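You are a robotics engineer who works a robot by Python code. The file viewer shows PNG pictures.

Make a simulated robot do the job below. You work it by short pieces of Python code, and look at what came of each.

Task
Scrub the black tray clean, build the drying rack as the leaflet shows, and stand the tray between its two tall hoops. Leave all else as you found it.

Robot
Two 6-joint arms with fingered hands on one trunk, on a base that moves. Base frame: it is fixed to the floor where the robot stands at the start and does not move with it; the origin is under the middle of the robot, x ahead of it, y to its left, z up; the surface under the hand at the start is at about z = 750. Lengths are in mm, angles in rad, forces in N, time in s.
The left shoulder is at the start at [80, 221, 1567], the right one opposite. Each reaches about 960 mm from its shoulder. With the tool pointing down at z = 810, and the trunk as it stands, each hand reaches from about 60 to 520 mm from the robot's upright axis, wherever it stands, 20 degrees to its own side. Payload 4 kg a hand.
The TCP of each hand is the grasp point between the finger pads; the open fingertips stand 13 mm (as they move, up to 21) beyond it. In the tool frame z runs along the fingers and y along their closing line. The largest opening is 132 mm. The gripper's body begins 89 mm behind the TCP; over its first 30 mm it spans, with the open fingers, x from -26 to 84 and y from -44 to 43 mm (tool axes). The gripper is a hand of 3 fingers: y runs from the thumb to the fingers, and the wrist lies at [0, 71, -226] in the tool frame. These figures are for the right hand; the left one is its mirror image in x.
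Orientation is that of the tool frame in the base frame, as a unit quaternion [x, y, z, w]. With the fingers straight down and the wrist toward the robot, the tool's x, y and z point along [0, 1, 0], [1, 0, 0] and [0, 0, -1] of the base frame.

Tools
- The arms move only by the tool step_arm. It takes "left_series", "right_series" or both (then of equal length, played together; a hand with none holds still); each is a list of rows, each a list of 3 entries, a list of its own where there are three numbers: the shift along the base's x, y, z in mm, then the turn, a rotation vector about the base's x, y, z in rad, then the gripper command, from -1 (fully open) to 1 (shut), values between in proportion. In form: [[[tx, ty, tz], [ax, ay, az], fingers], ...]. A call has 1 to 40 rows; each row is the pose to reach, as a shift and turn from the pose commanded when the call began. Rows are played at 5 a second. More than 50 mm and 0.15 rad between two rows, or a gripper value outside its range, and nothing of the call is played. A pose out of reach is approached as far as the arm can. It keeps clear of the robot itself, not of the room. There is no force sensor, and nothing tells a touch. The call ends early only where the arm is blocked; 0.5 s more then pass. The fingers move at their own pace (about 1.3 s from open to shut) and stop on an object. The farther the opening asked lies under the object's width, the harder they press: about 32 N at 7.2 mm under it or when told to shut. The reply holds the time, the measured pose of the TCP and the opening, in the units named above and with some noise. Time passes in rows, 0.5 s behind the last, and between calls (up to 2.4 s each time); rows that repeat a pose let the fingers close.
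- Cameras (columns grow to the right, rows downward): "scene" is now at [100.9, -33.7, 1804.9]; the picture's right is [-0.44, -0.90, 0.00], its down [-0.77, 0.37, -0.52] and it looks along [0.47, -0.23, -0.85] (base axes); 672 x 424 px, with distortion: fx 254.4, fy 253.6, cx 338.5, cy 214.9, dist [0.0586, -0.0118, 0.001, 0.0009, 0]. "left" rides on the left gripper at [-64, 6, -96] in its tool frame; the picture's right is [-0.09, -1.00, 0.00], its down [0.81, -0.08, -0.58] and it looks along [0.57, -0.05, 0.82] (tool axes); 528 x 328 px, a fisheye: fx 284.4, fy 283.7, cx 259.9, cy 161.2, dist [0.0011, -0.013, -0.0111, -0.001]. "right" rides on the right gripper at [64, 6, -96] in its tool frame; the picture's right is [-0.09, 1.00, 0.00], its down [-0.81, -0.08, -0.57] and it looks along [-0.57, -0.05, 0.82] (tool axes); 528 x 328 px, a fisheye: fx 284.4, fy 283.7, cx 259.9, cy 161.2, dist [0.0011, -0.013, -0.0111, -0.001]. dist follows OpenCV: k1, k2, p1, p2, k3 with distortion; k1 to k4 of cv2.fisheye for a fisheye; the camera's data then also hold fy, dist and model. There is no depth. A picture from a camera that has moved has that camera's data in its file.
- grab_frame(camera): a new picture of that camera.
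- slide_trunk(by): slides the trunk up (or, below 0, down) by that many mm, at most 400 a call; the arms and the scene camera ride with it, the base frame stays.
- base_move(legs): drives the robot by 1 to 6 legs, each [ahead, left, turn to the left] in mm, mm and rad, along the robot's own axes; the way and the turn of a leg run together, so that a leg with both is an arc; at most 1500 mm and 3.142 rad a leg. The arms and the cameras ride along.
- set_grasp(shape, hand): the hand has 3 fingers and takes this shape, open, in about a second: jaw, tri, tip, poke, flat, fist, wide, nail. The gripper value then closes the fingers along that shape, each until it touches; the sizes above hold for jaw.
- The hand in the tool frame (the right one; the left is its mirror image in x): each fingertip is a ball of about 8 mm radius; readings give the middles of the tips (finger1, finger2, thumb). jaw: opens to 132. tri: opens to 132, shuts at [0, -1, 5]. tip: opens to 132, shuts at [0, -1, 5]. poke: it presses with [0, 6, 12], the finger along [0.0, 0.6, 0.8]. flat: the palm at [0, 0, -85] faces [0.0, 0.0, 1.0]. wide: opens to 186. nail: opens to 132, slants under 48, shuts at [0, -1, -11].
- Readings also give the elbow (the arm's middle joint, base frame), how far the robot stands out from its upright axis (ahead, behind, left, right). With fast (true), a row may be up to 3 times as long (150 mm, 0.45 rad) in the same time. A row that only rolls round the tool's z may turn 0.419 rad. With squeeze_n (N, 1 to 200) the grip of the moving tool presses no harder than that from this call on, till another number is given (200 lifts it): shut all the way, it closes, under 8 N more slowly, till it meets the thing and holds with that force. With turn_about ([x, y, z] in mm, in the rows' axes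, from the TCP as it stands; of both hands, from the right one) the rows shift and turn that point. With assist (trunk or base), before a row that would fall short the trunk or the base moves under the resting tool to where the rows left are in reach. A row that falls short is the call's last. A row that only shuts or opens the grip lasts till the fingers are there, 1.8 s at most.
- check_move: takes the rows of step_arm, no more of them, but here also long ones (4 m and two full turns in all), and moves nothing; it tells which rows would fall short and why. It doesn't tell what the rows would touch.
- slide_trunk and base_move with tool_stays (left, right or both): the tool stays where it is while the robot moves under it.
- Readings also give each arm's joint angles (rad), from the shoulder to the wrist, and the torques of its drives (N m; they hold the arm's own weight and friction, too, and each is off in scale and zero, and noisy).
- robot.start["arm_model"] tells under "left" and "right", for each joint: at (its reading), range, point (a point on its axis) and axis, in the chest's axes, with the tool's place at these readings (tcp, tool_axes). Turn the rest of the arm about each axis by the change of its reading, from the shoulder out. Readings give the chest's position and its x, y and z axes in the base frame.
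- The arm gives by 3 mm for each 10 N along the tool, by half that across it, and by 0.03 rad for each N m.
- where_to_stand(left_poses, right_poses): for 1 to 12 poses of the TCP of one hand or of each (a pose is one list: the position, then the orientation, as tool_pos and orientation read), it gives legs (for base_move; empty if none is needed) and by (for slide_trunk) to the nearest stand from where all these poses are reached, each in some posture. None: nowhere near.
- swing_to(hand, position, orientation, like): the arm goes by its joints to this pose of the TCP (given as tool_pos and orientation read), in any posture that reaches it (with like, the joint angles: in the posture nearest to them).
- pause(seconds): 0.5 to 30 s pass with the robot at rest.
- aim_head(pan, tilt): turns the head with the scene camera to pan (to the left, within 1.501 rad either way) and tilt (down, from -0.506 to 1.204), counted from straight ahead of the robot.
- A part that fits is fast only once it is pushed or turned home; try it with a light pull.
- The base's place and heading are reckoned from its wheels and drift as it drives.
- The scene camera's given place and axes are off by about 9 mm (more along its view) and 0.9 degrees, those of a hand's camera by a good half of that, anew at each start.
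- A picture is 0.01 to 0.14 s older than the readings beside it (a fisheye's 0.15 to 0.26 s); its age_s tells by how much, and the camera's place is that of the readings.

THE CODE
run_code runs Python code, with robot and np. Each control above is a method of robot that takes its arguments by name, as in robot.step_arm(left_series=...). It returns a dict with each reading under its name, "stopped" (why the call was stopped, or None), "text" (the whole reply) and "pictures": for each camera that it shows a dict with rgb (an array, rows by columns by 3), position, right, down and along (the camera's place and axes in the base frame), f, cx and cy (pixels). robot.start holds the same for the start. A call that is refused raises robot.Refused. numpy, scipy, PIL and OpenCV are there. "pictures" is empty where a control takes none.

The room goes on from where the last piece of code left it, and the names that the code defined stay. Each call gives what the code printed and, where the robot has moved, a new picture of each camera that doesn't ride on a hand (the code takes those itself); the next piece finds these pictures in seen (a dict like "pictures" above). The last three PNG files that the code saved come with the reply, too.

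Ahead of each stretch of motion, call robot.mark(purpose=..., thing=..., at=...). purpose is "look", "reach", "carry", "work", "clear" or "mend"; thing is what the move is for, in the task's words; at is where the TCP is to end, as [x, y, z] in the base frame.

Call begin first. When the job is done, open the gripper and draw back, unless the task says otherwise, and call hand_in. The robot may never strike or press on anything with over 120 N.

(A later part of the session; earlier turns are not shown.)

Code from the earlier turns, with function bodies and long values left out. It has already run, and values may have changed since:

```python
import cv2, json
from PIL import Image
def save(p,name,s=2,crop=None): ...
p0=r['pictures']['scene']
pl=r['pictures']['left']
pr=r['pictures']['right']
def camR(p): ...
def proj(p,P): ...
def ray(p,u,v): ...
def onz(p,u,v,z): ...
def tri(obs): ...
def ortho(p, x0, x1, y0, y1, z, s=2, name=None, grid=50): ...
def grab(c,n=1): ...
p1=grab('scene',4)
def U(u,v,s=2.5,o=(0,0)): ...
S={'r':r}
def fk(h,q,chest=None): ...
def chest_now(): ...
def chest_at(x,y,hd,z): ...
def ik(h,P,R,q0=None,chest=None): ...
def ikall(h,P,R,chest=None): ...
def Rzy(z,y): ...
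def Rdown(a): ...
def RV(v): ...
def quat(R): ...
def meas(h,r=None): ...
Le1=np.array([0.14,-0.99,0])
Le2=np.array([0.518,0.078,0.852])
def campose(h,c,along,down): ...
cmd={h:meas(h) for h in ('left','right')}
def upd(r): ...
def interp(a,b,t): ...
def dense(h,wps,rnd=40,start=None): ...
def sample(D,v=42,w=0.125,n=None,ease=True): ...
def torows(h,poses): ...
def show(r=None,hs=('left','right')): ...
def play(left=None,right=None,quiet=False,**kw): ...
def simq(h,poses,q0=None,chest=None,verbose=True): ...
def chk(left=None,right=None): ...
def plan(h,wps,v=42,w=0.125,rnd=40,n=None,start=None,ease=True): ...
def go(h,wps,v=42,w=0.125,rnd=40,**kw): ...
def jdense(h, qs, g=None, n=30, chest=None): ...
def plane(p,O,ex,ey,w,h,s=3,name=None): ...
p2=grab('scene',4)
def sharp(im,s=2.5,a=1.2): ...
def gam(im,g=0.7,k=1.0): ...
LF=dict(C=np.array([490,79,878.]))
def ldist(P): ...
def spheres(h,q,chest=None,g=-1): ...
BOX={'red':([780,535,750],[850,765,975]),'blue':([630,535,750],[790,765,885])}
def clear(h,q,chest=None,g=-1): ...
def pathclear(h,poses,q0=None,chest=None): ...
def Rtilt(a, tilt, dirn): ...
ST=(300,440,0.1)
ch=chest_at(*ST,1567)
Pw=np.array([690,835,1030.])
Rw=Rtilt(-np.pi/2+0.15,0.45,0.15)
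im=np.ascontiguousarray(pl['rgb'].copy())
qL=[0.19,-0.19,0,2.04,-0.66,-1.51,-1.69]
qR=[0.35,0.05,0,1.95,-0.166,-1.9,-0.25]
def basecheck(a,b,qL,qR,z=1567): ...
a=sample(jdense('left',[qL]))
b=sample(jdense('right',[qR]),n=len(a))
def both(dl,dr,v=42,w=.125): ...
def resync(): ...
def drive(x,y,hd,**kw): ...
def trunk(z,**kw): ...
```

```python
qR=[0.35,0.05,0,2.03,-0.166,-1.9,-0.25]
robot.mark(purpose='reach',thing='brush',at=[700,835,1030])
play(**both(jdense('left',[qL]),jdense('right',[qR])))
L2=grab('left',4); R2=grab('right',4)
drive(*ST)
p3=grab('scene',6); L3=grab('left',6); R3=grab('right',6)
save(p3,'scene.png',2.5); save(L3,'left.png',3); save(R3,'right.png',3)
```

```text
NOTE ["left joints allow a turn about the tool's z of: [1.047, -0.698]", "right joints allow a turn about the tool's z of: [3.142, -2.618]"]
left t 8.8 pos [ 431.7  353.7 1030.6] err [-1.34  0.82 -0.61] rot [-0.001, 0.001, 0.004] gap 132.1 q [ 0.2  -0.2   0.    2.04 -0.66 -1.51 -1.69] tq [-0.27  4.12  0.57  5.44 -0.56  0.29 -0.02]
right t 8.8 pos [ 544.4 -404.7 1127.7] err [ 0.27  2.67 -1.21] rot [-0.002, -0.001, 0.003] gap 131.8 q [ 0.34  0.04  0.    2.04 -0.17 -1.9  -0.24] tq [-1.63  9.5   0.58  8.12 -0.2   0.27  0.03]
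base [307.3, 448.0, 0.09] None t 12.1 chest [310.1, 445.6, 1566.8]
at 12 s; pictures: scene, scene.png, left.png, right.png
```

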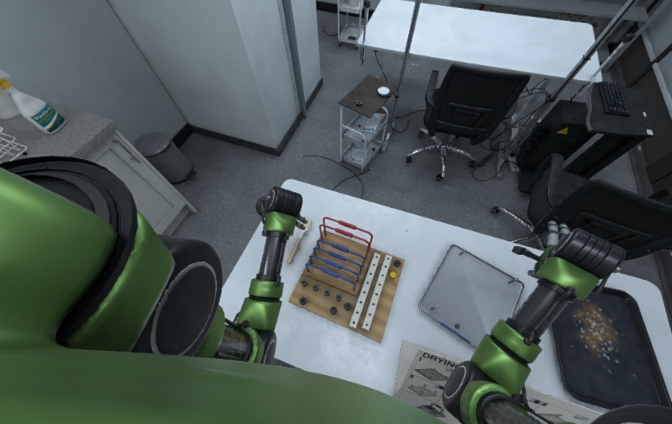

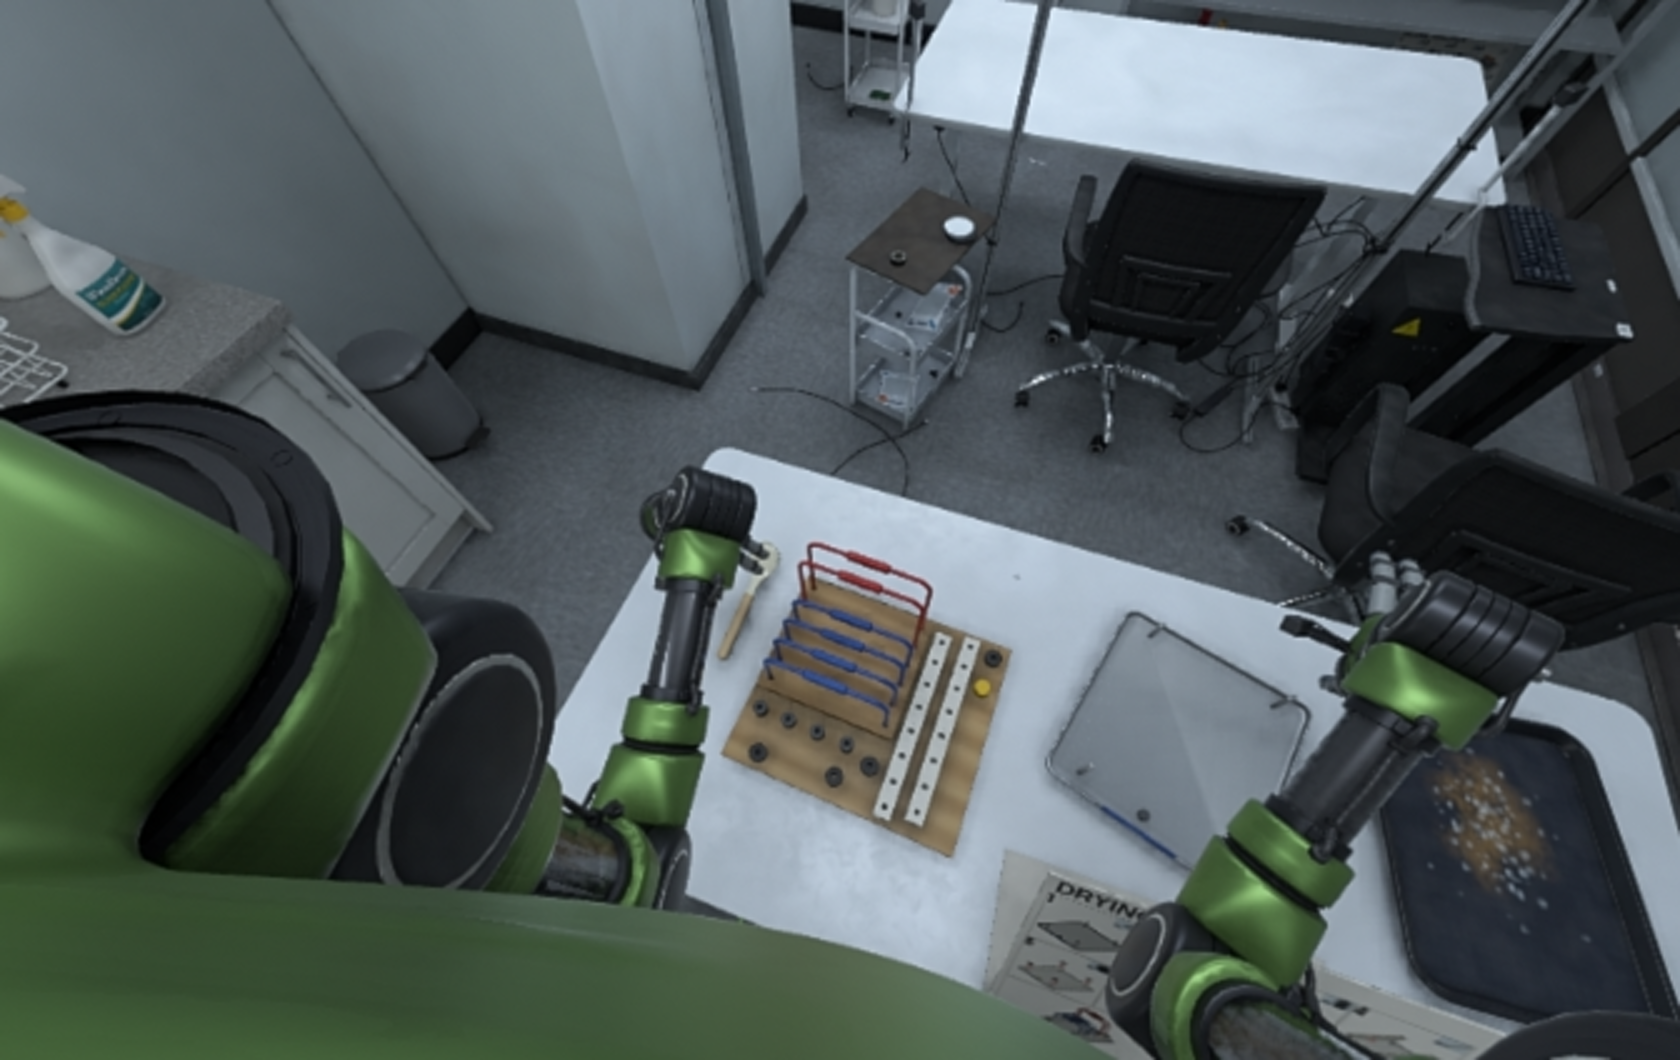

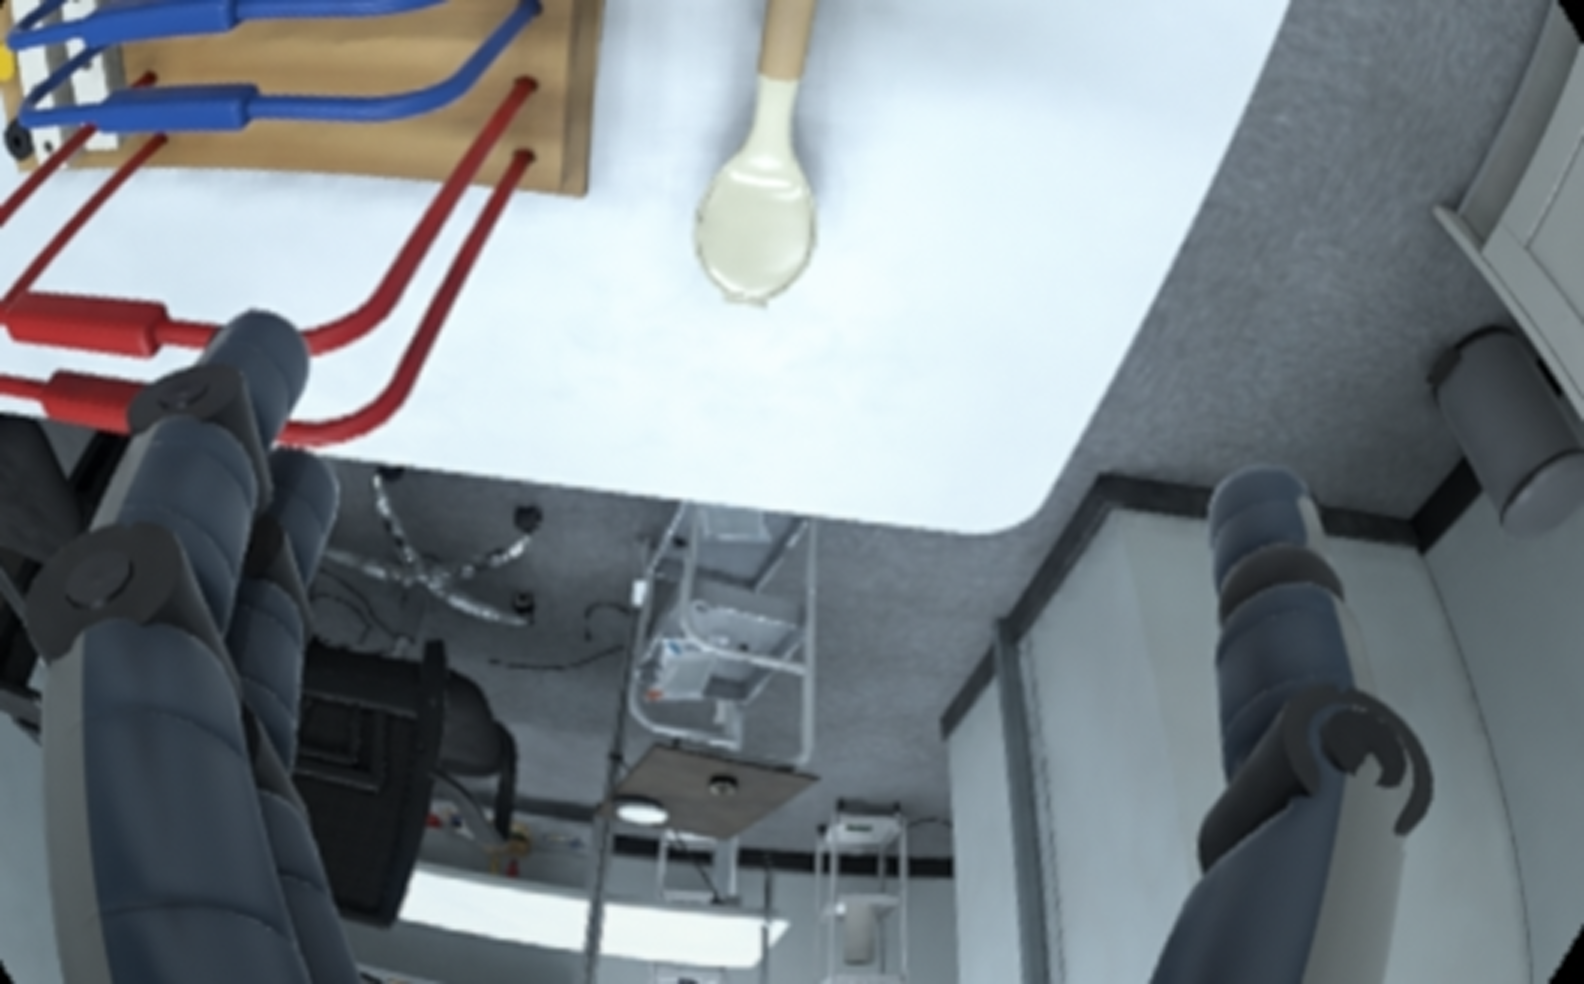

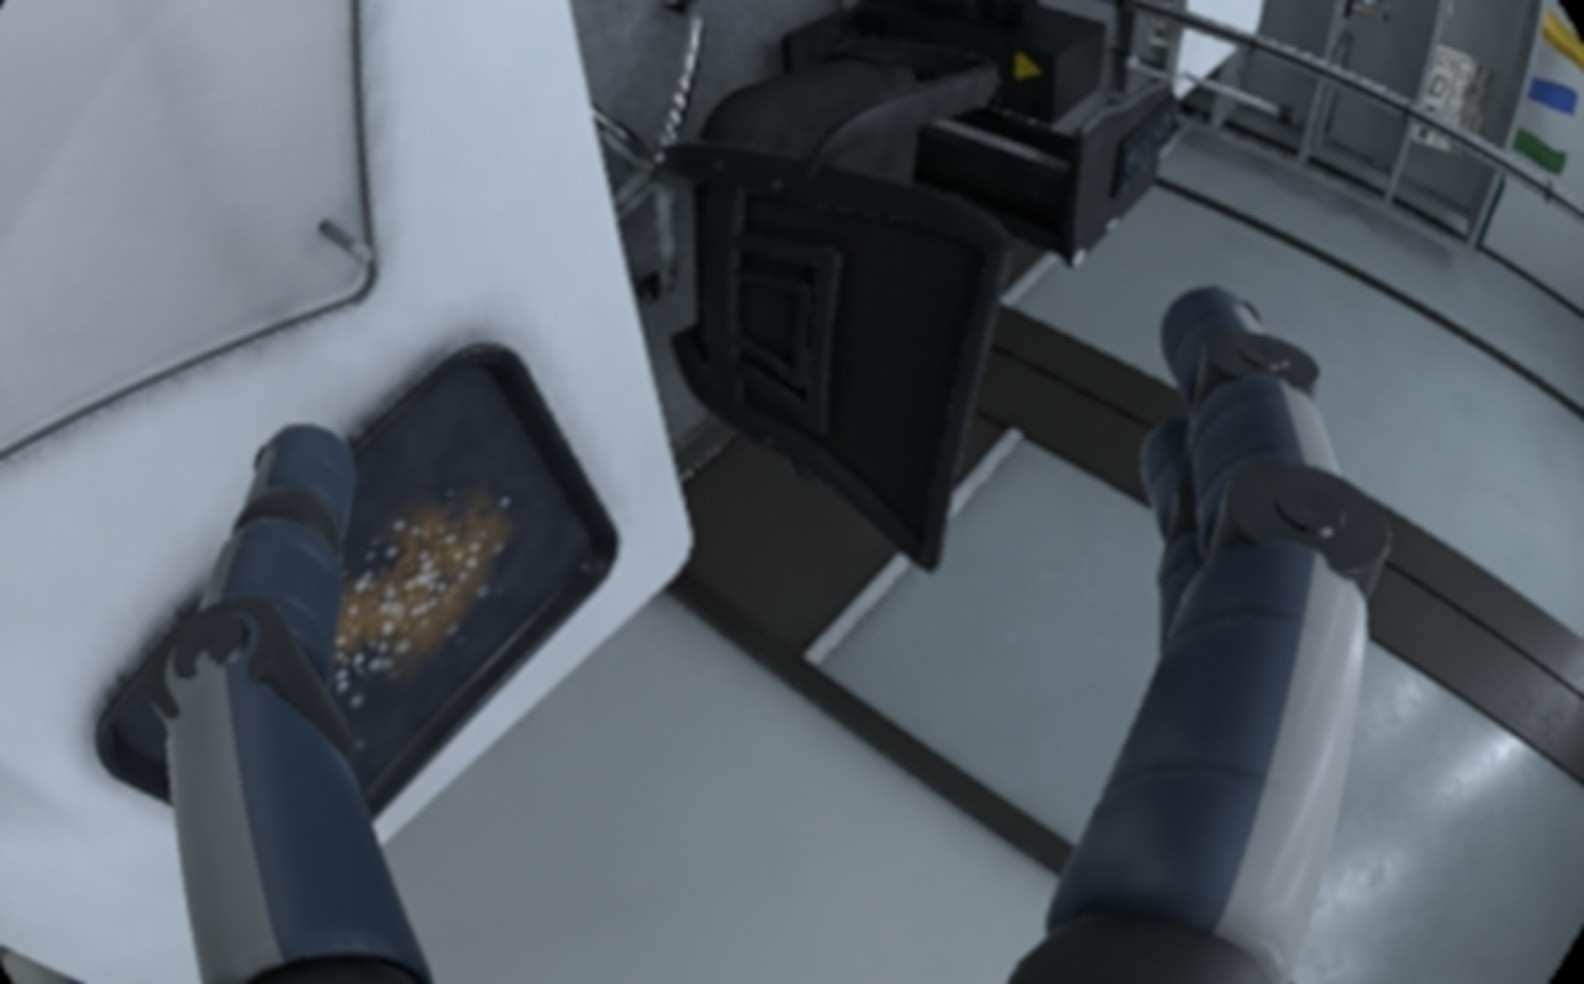

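```python
def tile(ims,name,cols=None):
    H=max(i.shape[0] for i in ims); W=max(i.shape[1] for i in ims); cols=cols or len(ims); rows=-(-len(ims)//cols)
    o=np.zeros((H*rows,W*cols,3),np.uint8)
    for k,i in enumerate(ims): o[k//cols*H:k//cols*H+i.shape[0],k%cols*W:k%cols*W+i.shape[1]]=i
    Image.fromarray(o).save(name)
def crop(p,box,s=6,g=1.0,tick=10,marks=None,k=1.0):
    im=p['rgb'] if isinstance(p,dict) else p
    x0,y0,x1,y1=[int(b) for b in box]; x0=max(x0,0); y0=max(y0,0)
    im=cv2.resize(im[y0:y1,x0:x1],None,fx=s,fy=s,interpolation=cv2.INTER_CUBIC)
    im=np.ascontiguousarray(gam(im,g,k))
    f=lambda u,v:(int(round((u-x0+.5)*s-.5)),int(round((v-y0+.5)*s-.5)))
    if tick:
        for u in range(-(-x0//tick)*tick,x1,tick):
            a=f(u,0)[0]; cv2.line(im,(a,0),(a,8),(255,0,255),1); cv2.putText(im,str(u),(a-12,20),0,.4,(255,0,255),1)
        for v in range(-(-y0//tick)*tick,y1,tick):
            a=f(0,v)[1]; cv2.line(im,(0,a),(8,a),(255,0,255),1); cv2.putText(im,str(v),(10,a+4),0,.4,(255,0,255),1)
    if marks is not None:
        for u,v in marks:
            if abs(u)<5e3 and abs(v)<5e3: cv2.circle(im,f(u,v),1,(0,255,0),-1)
    return im
tile([crop(p3,(270,205,330,275),10),crop(p2,(210,135,270,195),10),crop(p0,(25,280,80,355),9)],'a.png')
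save(L2,'b.png',3)
ortho(L3,600,950,600,1000,785,3,'c.png',grid=25);
```

```text
at 12 s; pictures: a.png, b.png, c.png
```

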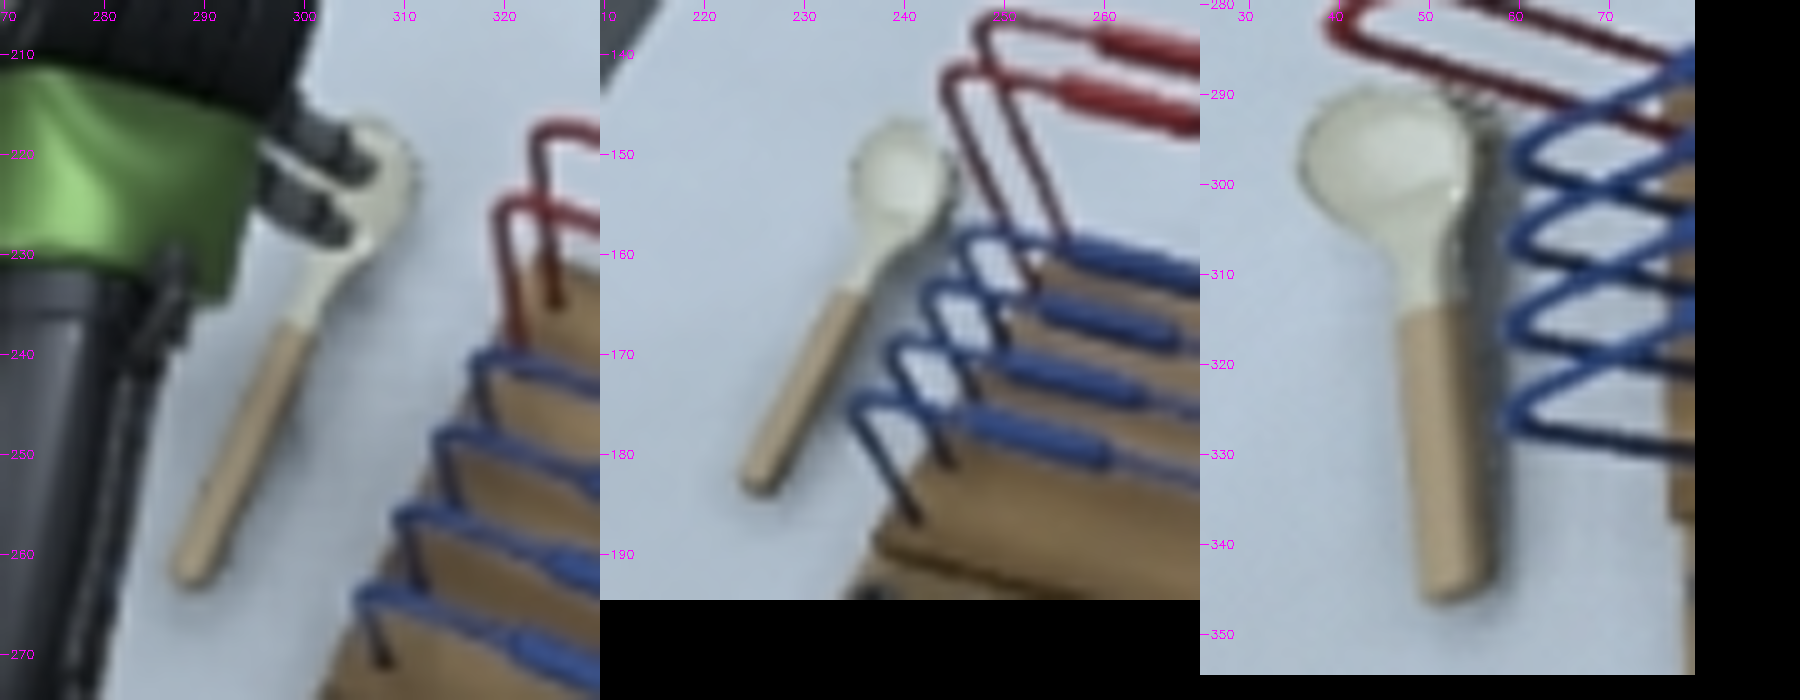

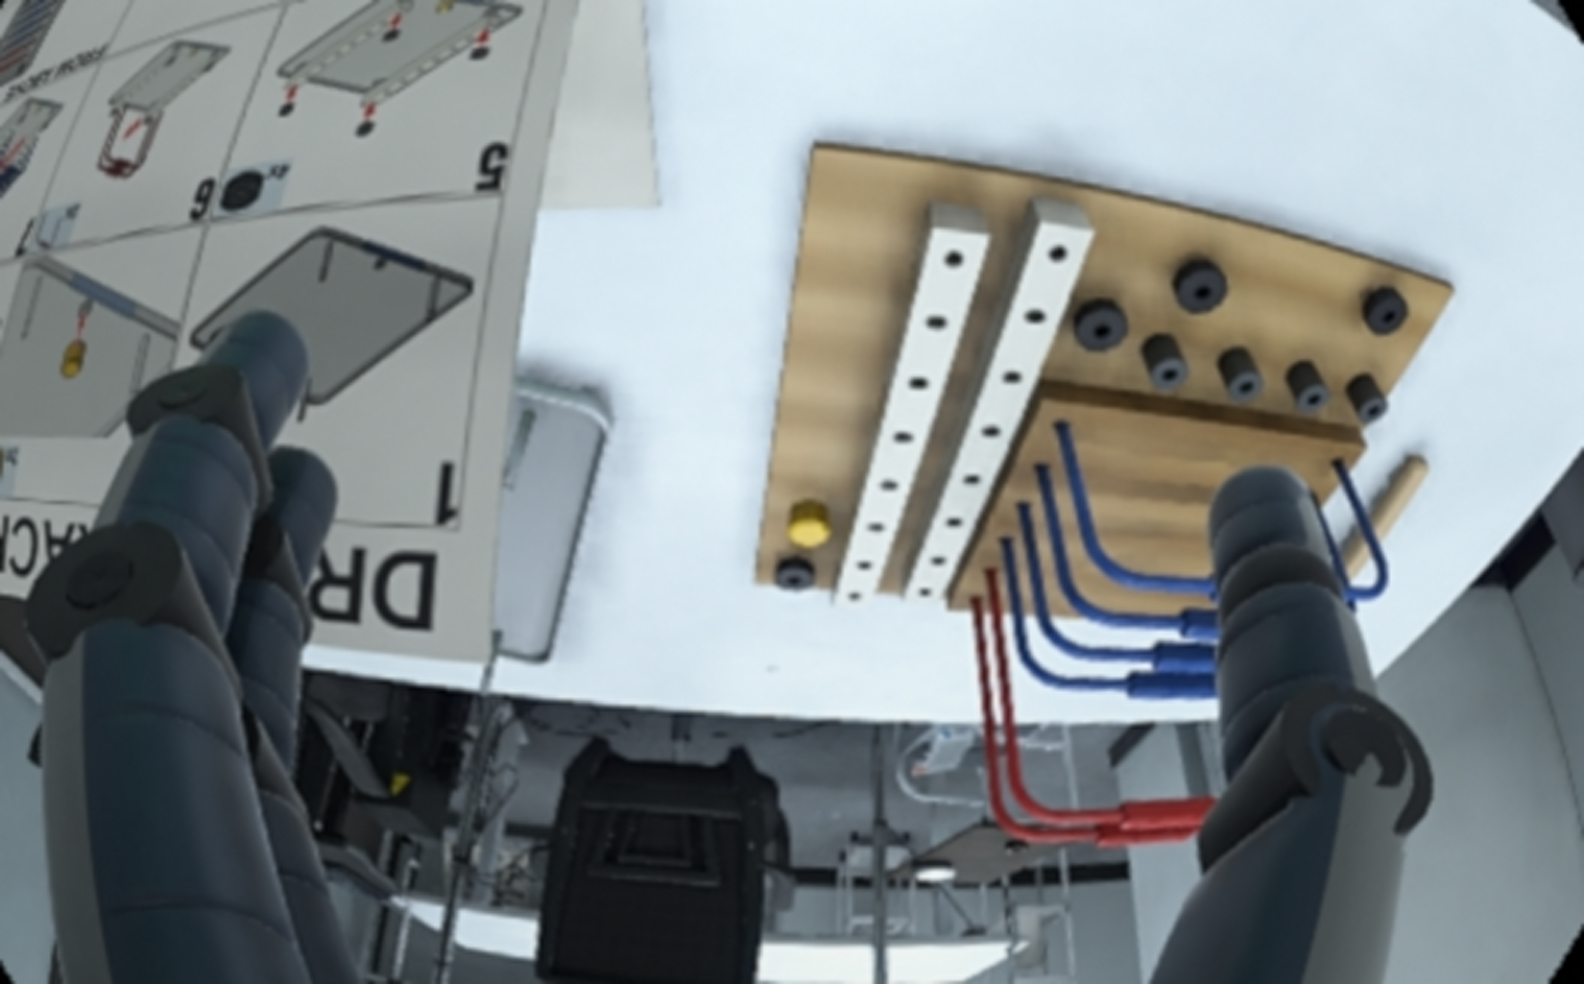

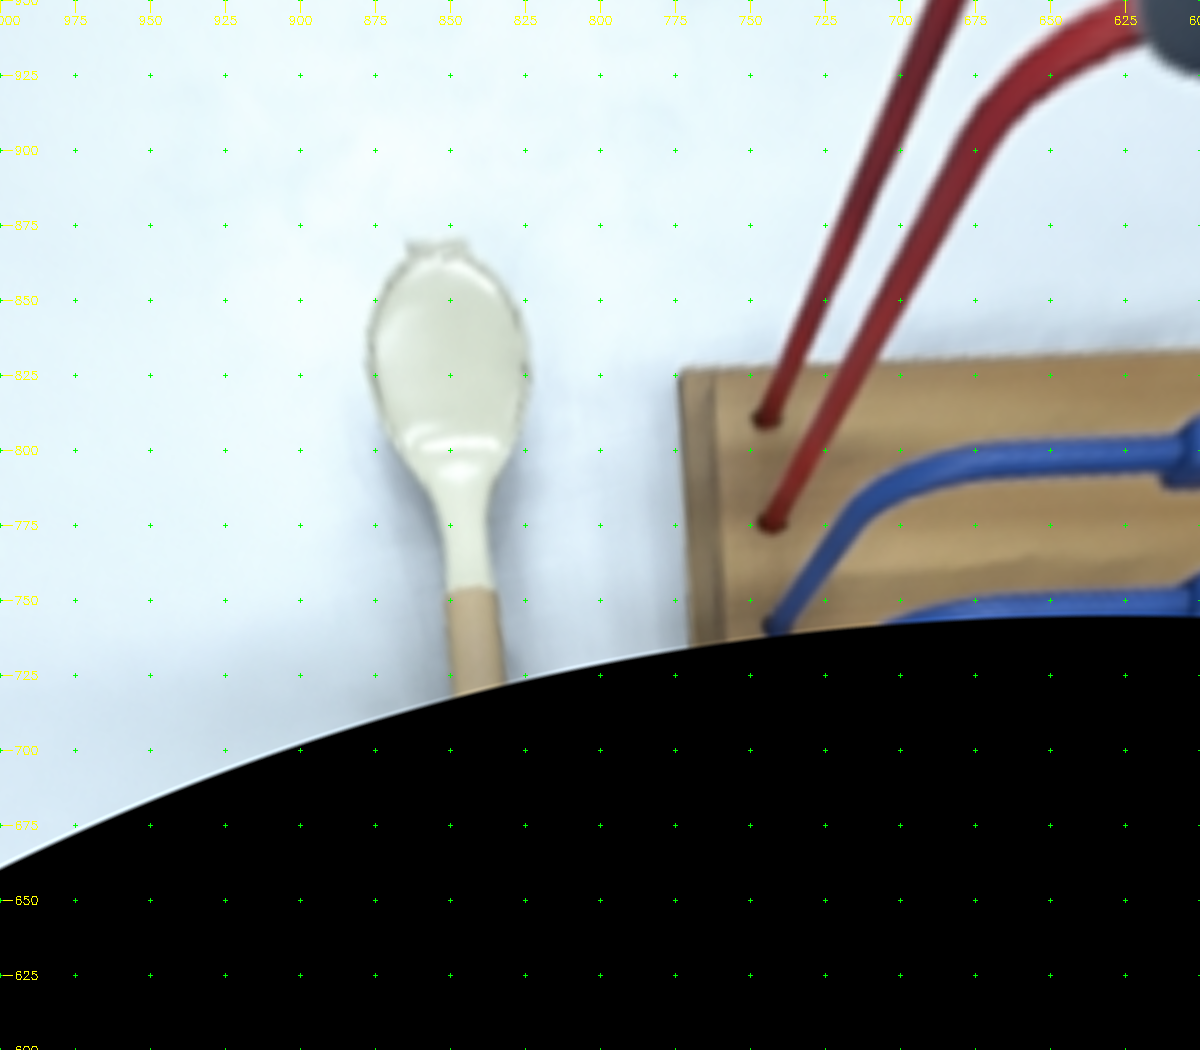

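```python
print('junction',tri([(L3,*U(780,78,3)),(p3,299.3,236.7),(p2,234,163.3),(p0,50,313.7)]))
print('junction',tri([(L3,*U(780,78,3)),(p3,299.3,236.7)]))
print('end',tri([(L2,*U(1415,465,3)),(p3,288.7,262),(p2,225.5,182.5),(p0,52.5,344.5)]))
print('head',tri([(L3,*U(756,228,3)),(p3,306,223),(p2,239.5,152.5),(p0,45.5,297)]))
print('red leg',tri([(L3,*U(523,157,3)),(p3,325.3,235),(p2,256,158.5)]))
print('red leg2',tri([(L3,*U(525,84,3)),(p3,321.5,241.5),(p2,253,163.5)]))
print('red corner',tri([(L3,*U(385,395,3)),(p3,323.7,218),(p2,248,137)]))
print('yellow',tri([(L2,*U(808,530,3)),(p3,*U(982,688)),(p2,*U(561,373,5,(200,110)))]))
print('board corner',tri([(L2,*U(814,146,3)),(p3,*U(952,855)),(p2,*U(498,604,5,(200,110)))]))
print('rail hole',tri([(L2,*U(954,258,3)),(p3,*U(916,811)),(p2,*U(439,541,5,(200,110)))]))
print(meas('left'), L3['position'])
```

```text
junction (array([763.66, 846.42, 764.44]), [[0.4, 1.6], [-0.6, 0.9], [1.0, 0.9], [-2.2, -0.8]])
junction (array([766.09, 846.18, 762.03]), [[-0.2, 2.5], [-0.2, 0.7]])
end (array([640.  , 826.4 , 767.64]), [[-2.4, -0.8], [-0.6, 1.3], [-0.4, 0.1], [-2.3, -1.0]])
head (array([831.99, 850.97, 777.77]), [[-0.4, 0.6], [-1.1, 0.6], [0.7, 0.6], [-0.8, -1.2]])
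red leg (array([814.81, 742.35, 788.4 ]), [[-2.2, 3.4], [-0.9, -0.2], [0.2, 0.9]])
red leg2 (array([779.42, 741.36, 789.06]), [[-2.0, 3.6], [-0.6, 0.1], [-0.0, 0.8]])
red corner (array([817.1 , 738.64, 936.38]), [[0.5, 4.4], [-0.1, 0.4], [0.1, 0.6]])
yellow (array([777.54, 414.42, 771.89]), [[-0.8, 0.2], [-0.4, -0.0], [0.0, 0.0]])
board corner (array([530.14, 374.26, 743.99]), [[-1.8, 2.0], [-1.1, 0.3], [0.2, 0.2]])
rail hole (array([558.44, 444.13, 775.89]), [[-2.6, 0.7], [-0.8, 0.1], [-0.2, -0.0]])
(array([ 706.1,  838. , 1032. ]), array([[ 0.96,  0.15,  0.24],
       [ 0.14, -0.99,  0.04],
       [ 0.25, -0.  , -0.97]])) [ 624.8  820.1 1108.8]
at 12 s; pictures: none, as the robot has not moved
```

```python
hb=0.12
Pw=np.array([765,885,890.]); Rw=RV([-0.18,0,0])@Rtilt(-np.pi/2+hb,0.12,hb)
print(Rw[:,2])
ps=plan('left',[(Pw,Rw,-0.3)]); pathclear('left',ps)
for q in ikall('left',np.array([830,851,775.]),Rdown(-np.pi/2+hb),chest_at(307,448,0.09,1500)): print(q)
for q in ikall('left',np.array([755,845,765.]),Rtilt(-np.pi/2+hb,0.2,hb)): print(q,clear('left',q,None,0.5))
```

```text
[ 0.12 -0.16 -0.98]
left rows 6 worst err 0.0 max jump 0.16 end [ 0.35  0.12  0.    1.33 -0.49 -1.24 -1.74] min [ 0.22 -0.16  0.    1.33 -0.64 -1.48 -1.74] max [ 0.35  0.12  0.    1.97 -0.49 -1.24 -1.7 ]
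  clear {'leaf': 378, 'red': 30, 'blue': 51}
[ 0.13  0.39  0.    0.78 -0.75 -1.21 -1.38]
[0.13 0.39 0.   0.78 2.39 1.21 1.76]
[ 0.18  0.16  0.    0.84 -0.89 -0.91 -1.11] {'leaf': np.float64(365.44319039995327), 'red': np.float64(0.21203203199222997), 'blue': np.float64(15.203495029116993)}
[0.18 0.16 0.   0.84 2.25 0.91 2.03] {'leaf': np.float64(365.39330943695415), 'red': np.float64(0.18745623480881335), 'blue': np.float64(15.203495029117448)}
at 12 s; pictures: none, as the robot has not moved
```

```python
ps=plan('left',[([750,880,960],None,-0.7),(Pw,Rw,-0.3)]); pathclear('left',ps)
robot.mark(purpose='reach',thing='brush',at=Pw.tolist())
play(left=ps)
L4=grab('left',6); Image.fromarray(crop(L4,(0,0,528,328),3,1.2,20)).save('a.png')
Image.fromarray(crop(L3,(200,0,320,120),8,1.5,10)).save('b.png')
```

```text
left rows 6 worst err 0.0 max jump 0.16 end [ 0.35  0.12  0.    1.33 -0.49 -1.24 -1.74] min [ 0.21 -0.16  0.    1.33 -0.66 -1.47 -1.74] max [ 0.35  0.12  0.    1.97 -0.49 -1.24 -1.65]
  clear {'leaf': 378, 'red': 32, 'blue': 52}
NOTE ["left joints allow a turn about the tool's z of: [0.873, -5.061]"]
left t 14.0 pos [763.8 886.2 887.9] err [-1.2  1.2 -2.1] rot [-0.006, -0.0, -0.002] gap 82.3 q [ 0.36  0.12  0.    1.34 -0.49 -1.24 -1.74] tq [ 0.23  8.75  0.58  5.01 -0.31  0.08 -0.07]
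at 14 s; pictures: scene, a.png, b.png
```

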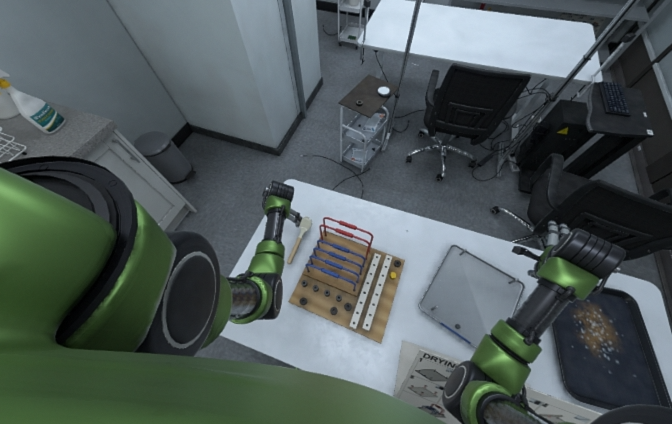

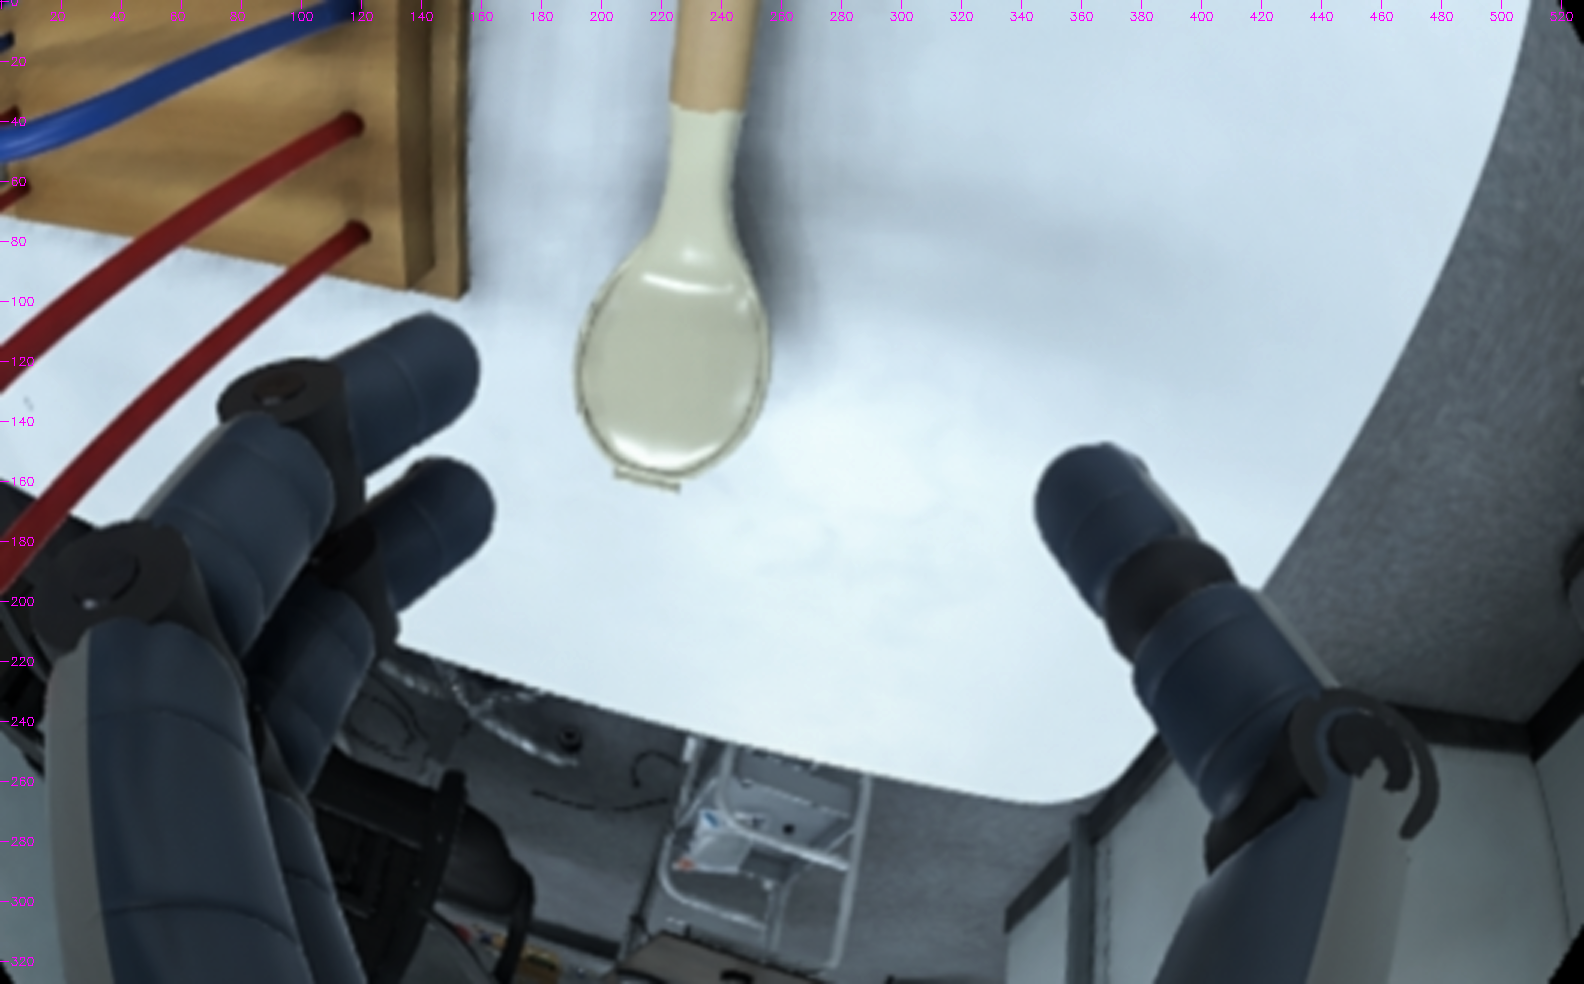

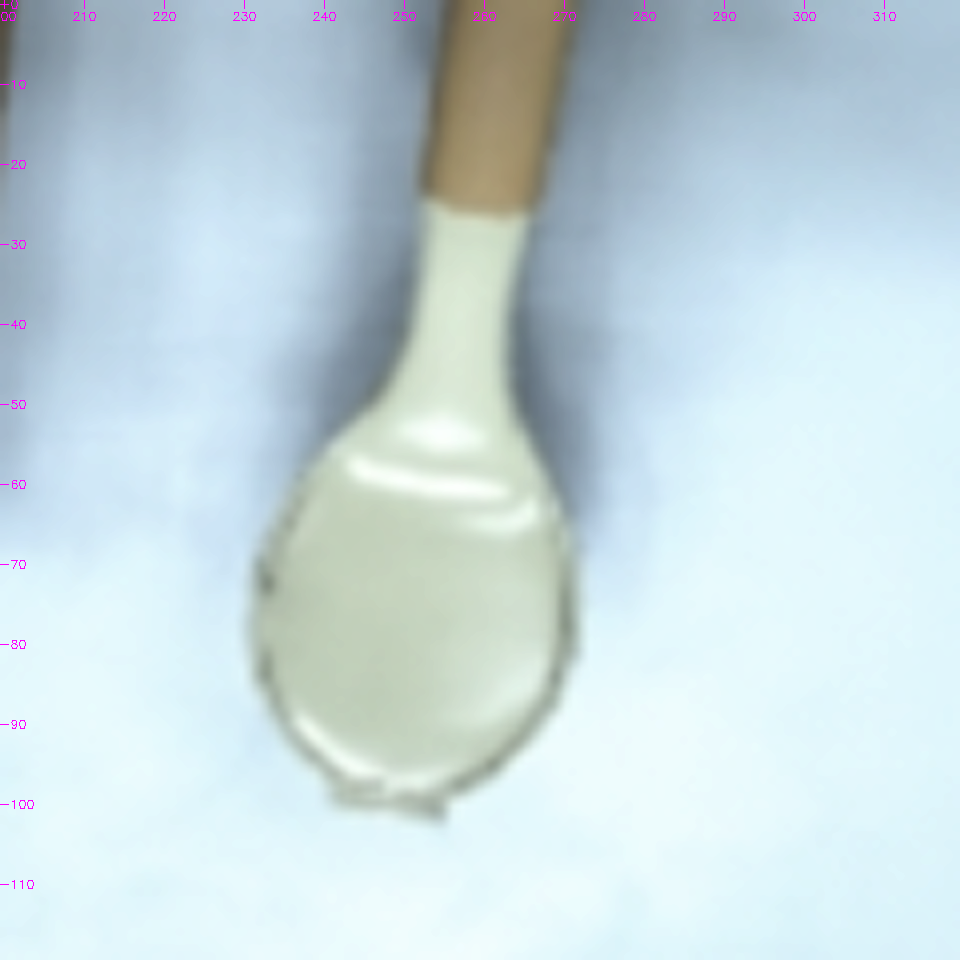

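```python
for n,a,b in [('junc',(259.5,26.2),(235,36.3)),('jl',(252.5,24.3),(223,34.5)),('jr',(266.5,25.6),(248,36.5)),('s1',(241,99.5),(204.5,158)),('s2',(255,101.3),(226,163)),('hl',(230.5,78),(191,124)),('hr',(271.5,78),(256.5,118)),('hc',(251,76),(224,121)),('red',(174,52),(118.5,77.5)),('red2',(174.7,27.7),(116.5,41)),('corner',(195,64.5),(154,98.5)),('spec',(254.5,53.5),(229.5,84))]:
    print(n,tri([(L3,*a),(L4,*b)]))
print('table corner', [onz(L4,350,267,z) for z in (740,750)],[onz(L3,330,177.5,z) for z in (740,750)])
p4=grab('scene',8)
tile([crop(p4,(280,205,325,275),14,1.5),crop(p0,(25,280,80,355),13,1.5)],'a.png')
```

```text
junc (array([757.2 , 844.41, 777.45]), [[-0.0, -0.0], [-0.0, 0.0]])
jl (array([757.27, 835.48, 777.57]), [[-0.2, 0.4], [0.3, -0.7]])
jr (array([756.57, 852.93, 772.03]), [[-0.1, 0.1], [0.1, -0.1]])
s1 (array([851.19, 842.83, 809.44]), [[0.0, 0.2], [-0.1, -0.4]])
s2 (array([849.3 , 861.26, 809.85]), [[0.0, 0.2], [-0.1, -0.4]])
hl (array([831.4 , 823.91, 794.96]), [[0.0, 0.8], [0.0, -1.3]])
hr (array([816.7 , 875.4 , 790.13]), [[0.2, -2.3], [-0.7, 3.9]])
hc (array([825.93, 849.63, 787.39]), [[-0.0, 0.2], [0.0, -0.3]])
red (array([813.74, 743.31, 781.18]), [[-0.0, 0.2], [0.1, -0.3]])
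red2 (array([778.84, 741.2 , 779.67]), [[-0.1, 0.2], [0.1, -0.3]])
corner (array([840.6 , 770.49, 760.91]), [[-0.0, 0.2], [0.0, -0.3]])
spec (array([796.19, 847.17, 778.65]), [[-0.1, 0.2], [0.1, -0.3]])
table corner [array([1059.92, 1072.  ,  740.  ]), array([1044.36, 1064.22,  750.  ])] [array([1058. , 1072.8,  740. ]), array([1046.25, 1065.95,  750.  ])]
at 14 s; pictures: a.png
```

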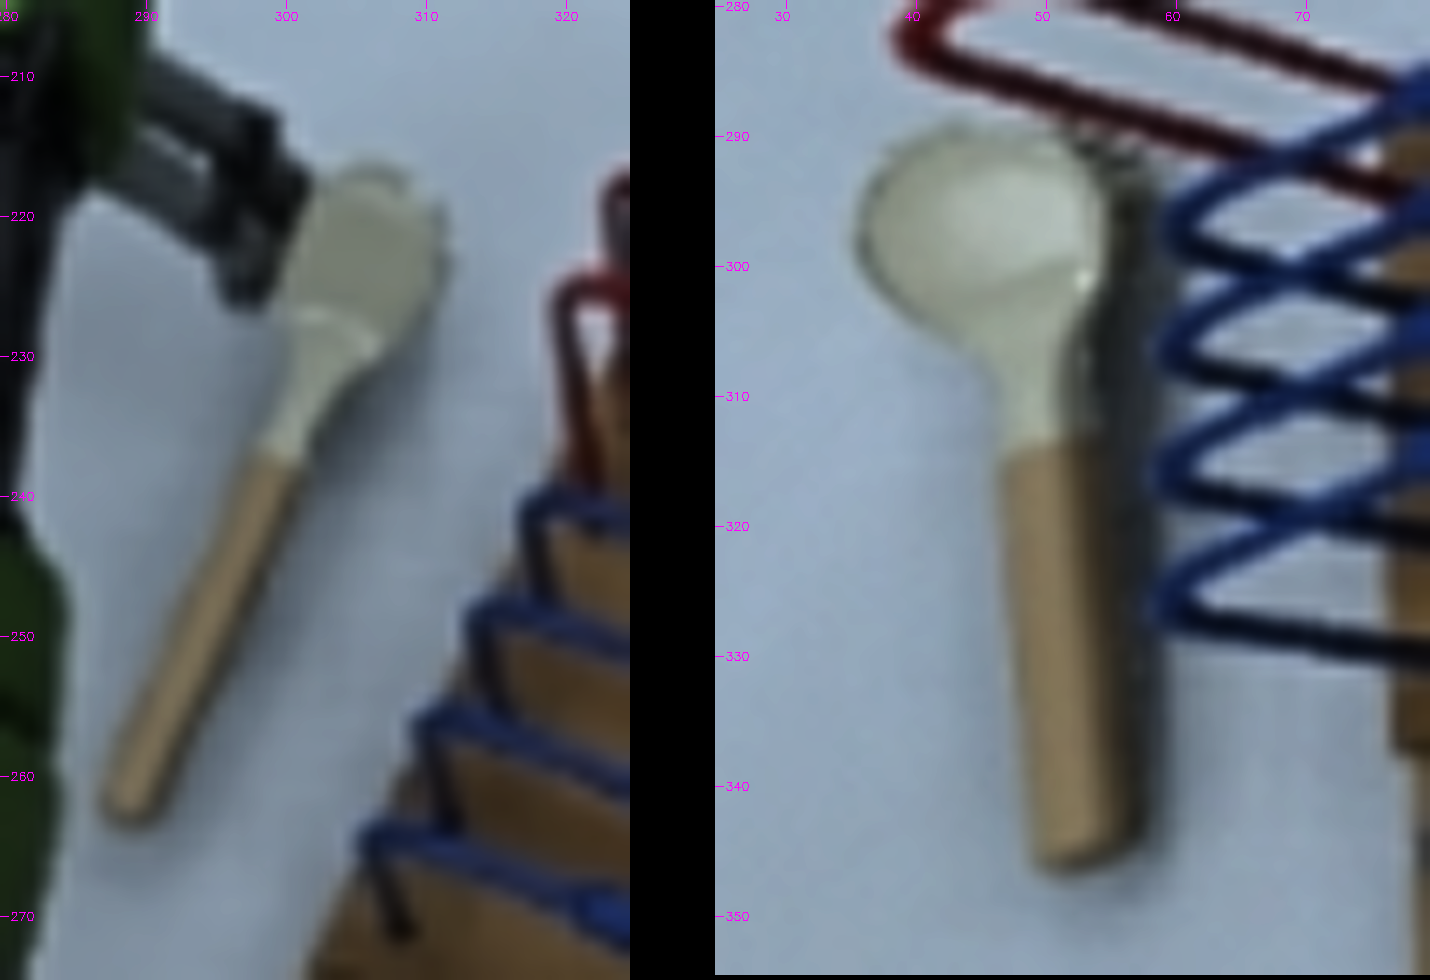

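```python
def hframe(tilt,hb=0.10):
    f=np.array([np.cos(hb)*np.cos(tilt),np.sin(hb)*np.cos(tilt),np.sin(tilt)]); l=np.array([-np.sin(hb),np.cos(hb),0]); return f,l,np.cross(f,l)
def onplane(p,u,v,O,n):
    d=ray(p,u,v); return p['position']+d*((O-p['position'])@n)/(d@n)
ims=[]
for tl,z in ((0.35,790),(0.45,790),(0.45,794)):
    f,l,n=hframe(tl); O=np.array([826,849.6,z])
    A=plane(L3,O,-l,f,80,120,7); B=plane(L4,O,-l,f,80,120,7)
    a=cv2.cvtColor(A,cv2.COLOR_RGB2GRAY).astype(float); b=cv2.cvtColor(B,cv2.COLOR_RGB2GRAY).astype(float)
    a=np.clip((a-150)*2.5,0,255); b=np.clip((b-130)*2.3,0,255)
    ims.append(np.stack([a,b,b],2).astype(np.uint8))
tile(ims,'a.png')
```

```text
at 14 s; pictures: a.png
```

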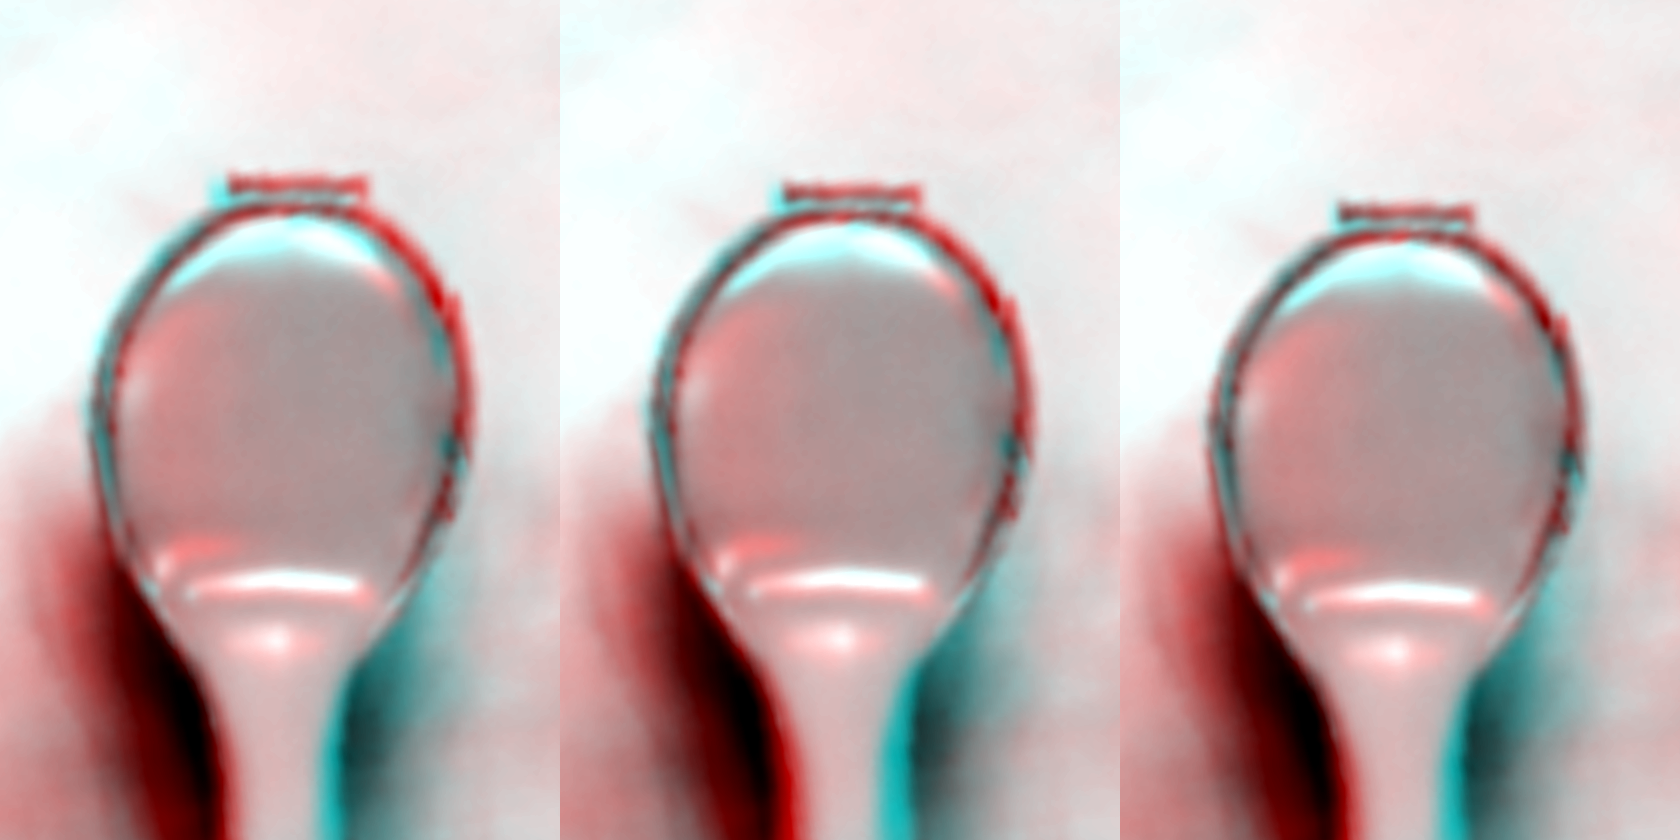

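```python
print(S['r']['left_fingertips'])
def tipmarks(p,h,r=None,rad=8):
    r=r or S['r']; P,R=meas(h,r); M=[]
    for t in r[h+'_fingertips']:
        c=P+R@np.array(t); d=c-p['position']; d/=np.linalg.norm(d); a=np.cross(d,[0,0,1.]); a/=np.linalg.norm(a); b=np.cross(d,a)
        M+=list(proj(p,[c]+[c+rad*(a*np.cos(s)+b*np.sin(s)) for s in np.linspace(0,6.283,40)]))
    return M
M=tipmarks(L4,'left')
tile([crop(L4,(60,80,190,220),6,.7,10,M),crop(L4,(310,120,440,260),6,.7,10,M)],'a.png')
M=tipmarks(pl,'left',robot.start); M2=tipmarks(pr,'right',robot.start)
tile([crop(pl,(20,80,150,220),6,.6,10,M),crop(pl,(370,120,500,260),6,.6,10,M),crop(pr,(40,110,170,250),6,.6,10,M2),crop(pr,(350,70,480,210),6,.6,10,M2)],'b.png',2)
```

```text
[[-11.5, 47.5, 6.1], [11.8, 47.9, 6.6], [0.0, -49.1, 5.1]]
at 14 s; pictures: a.png, b.png
```

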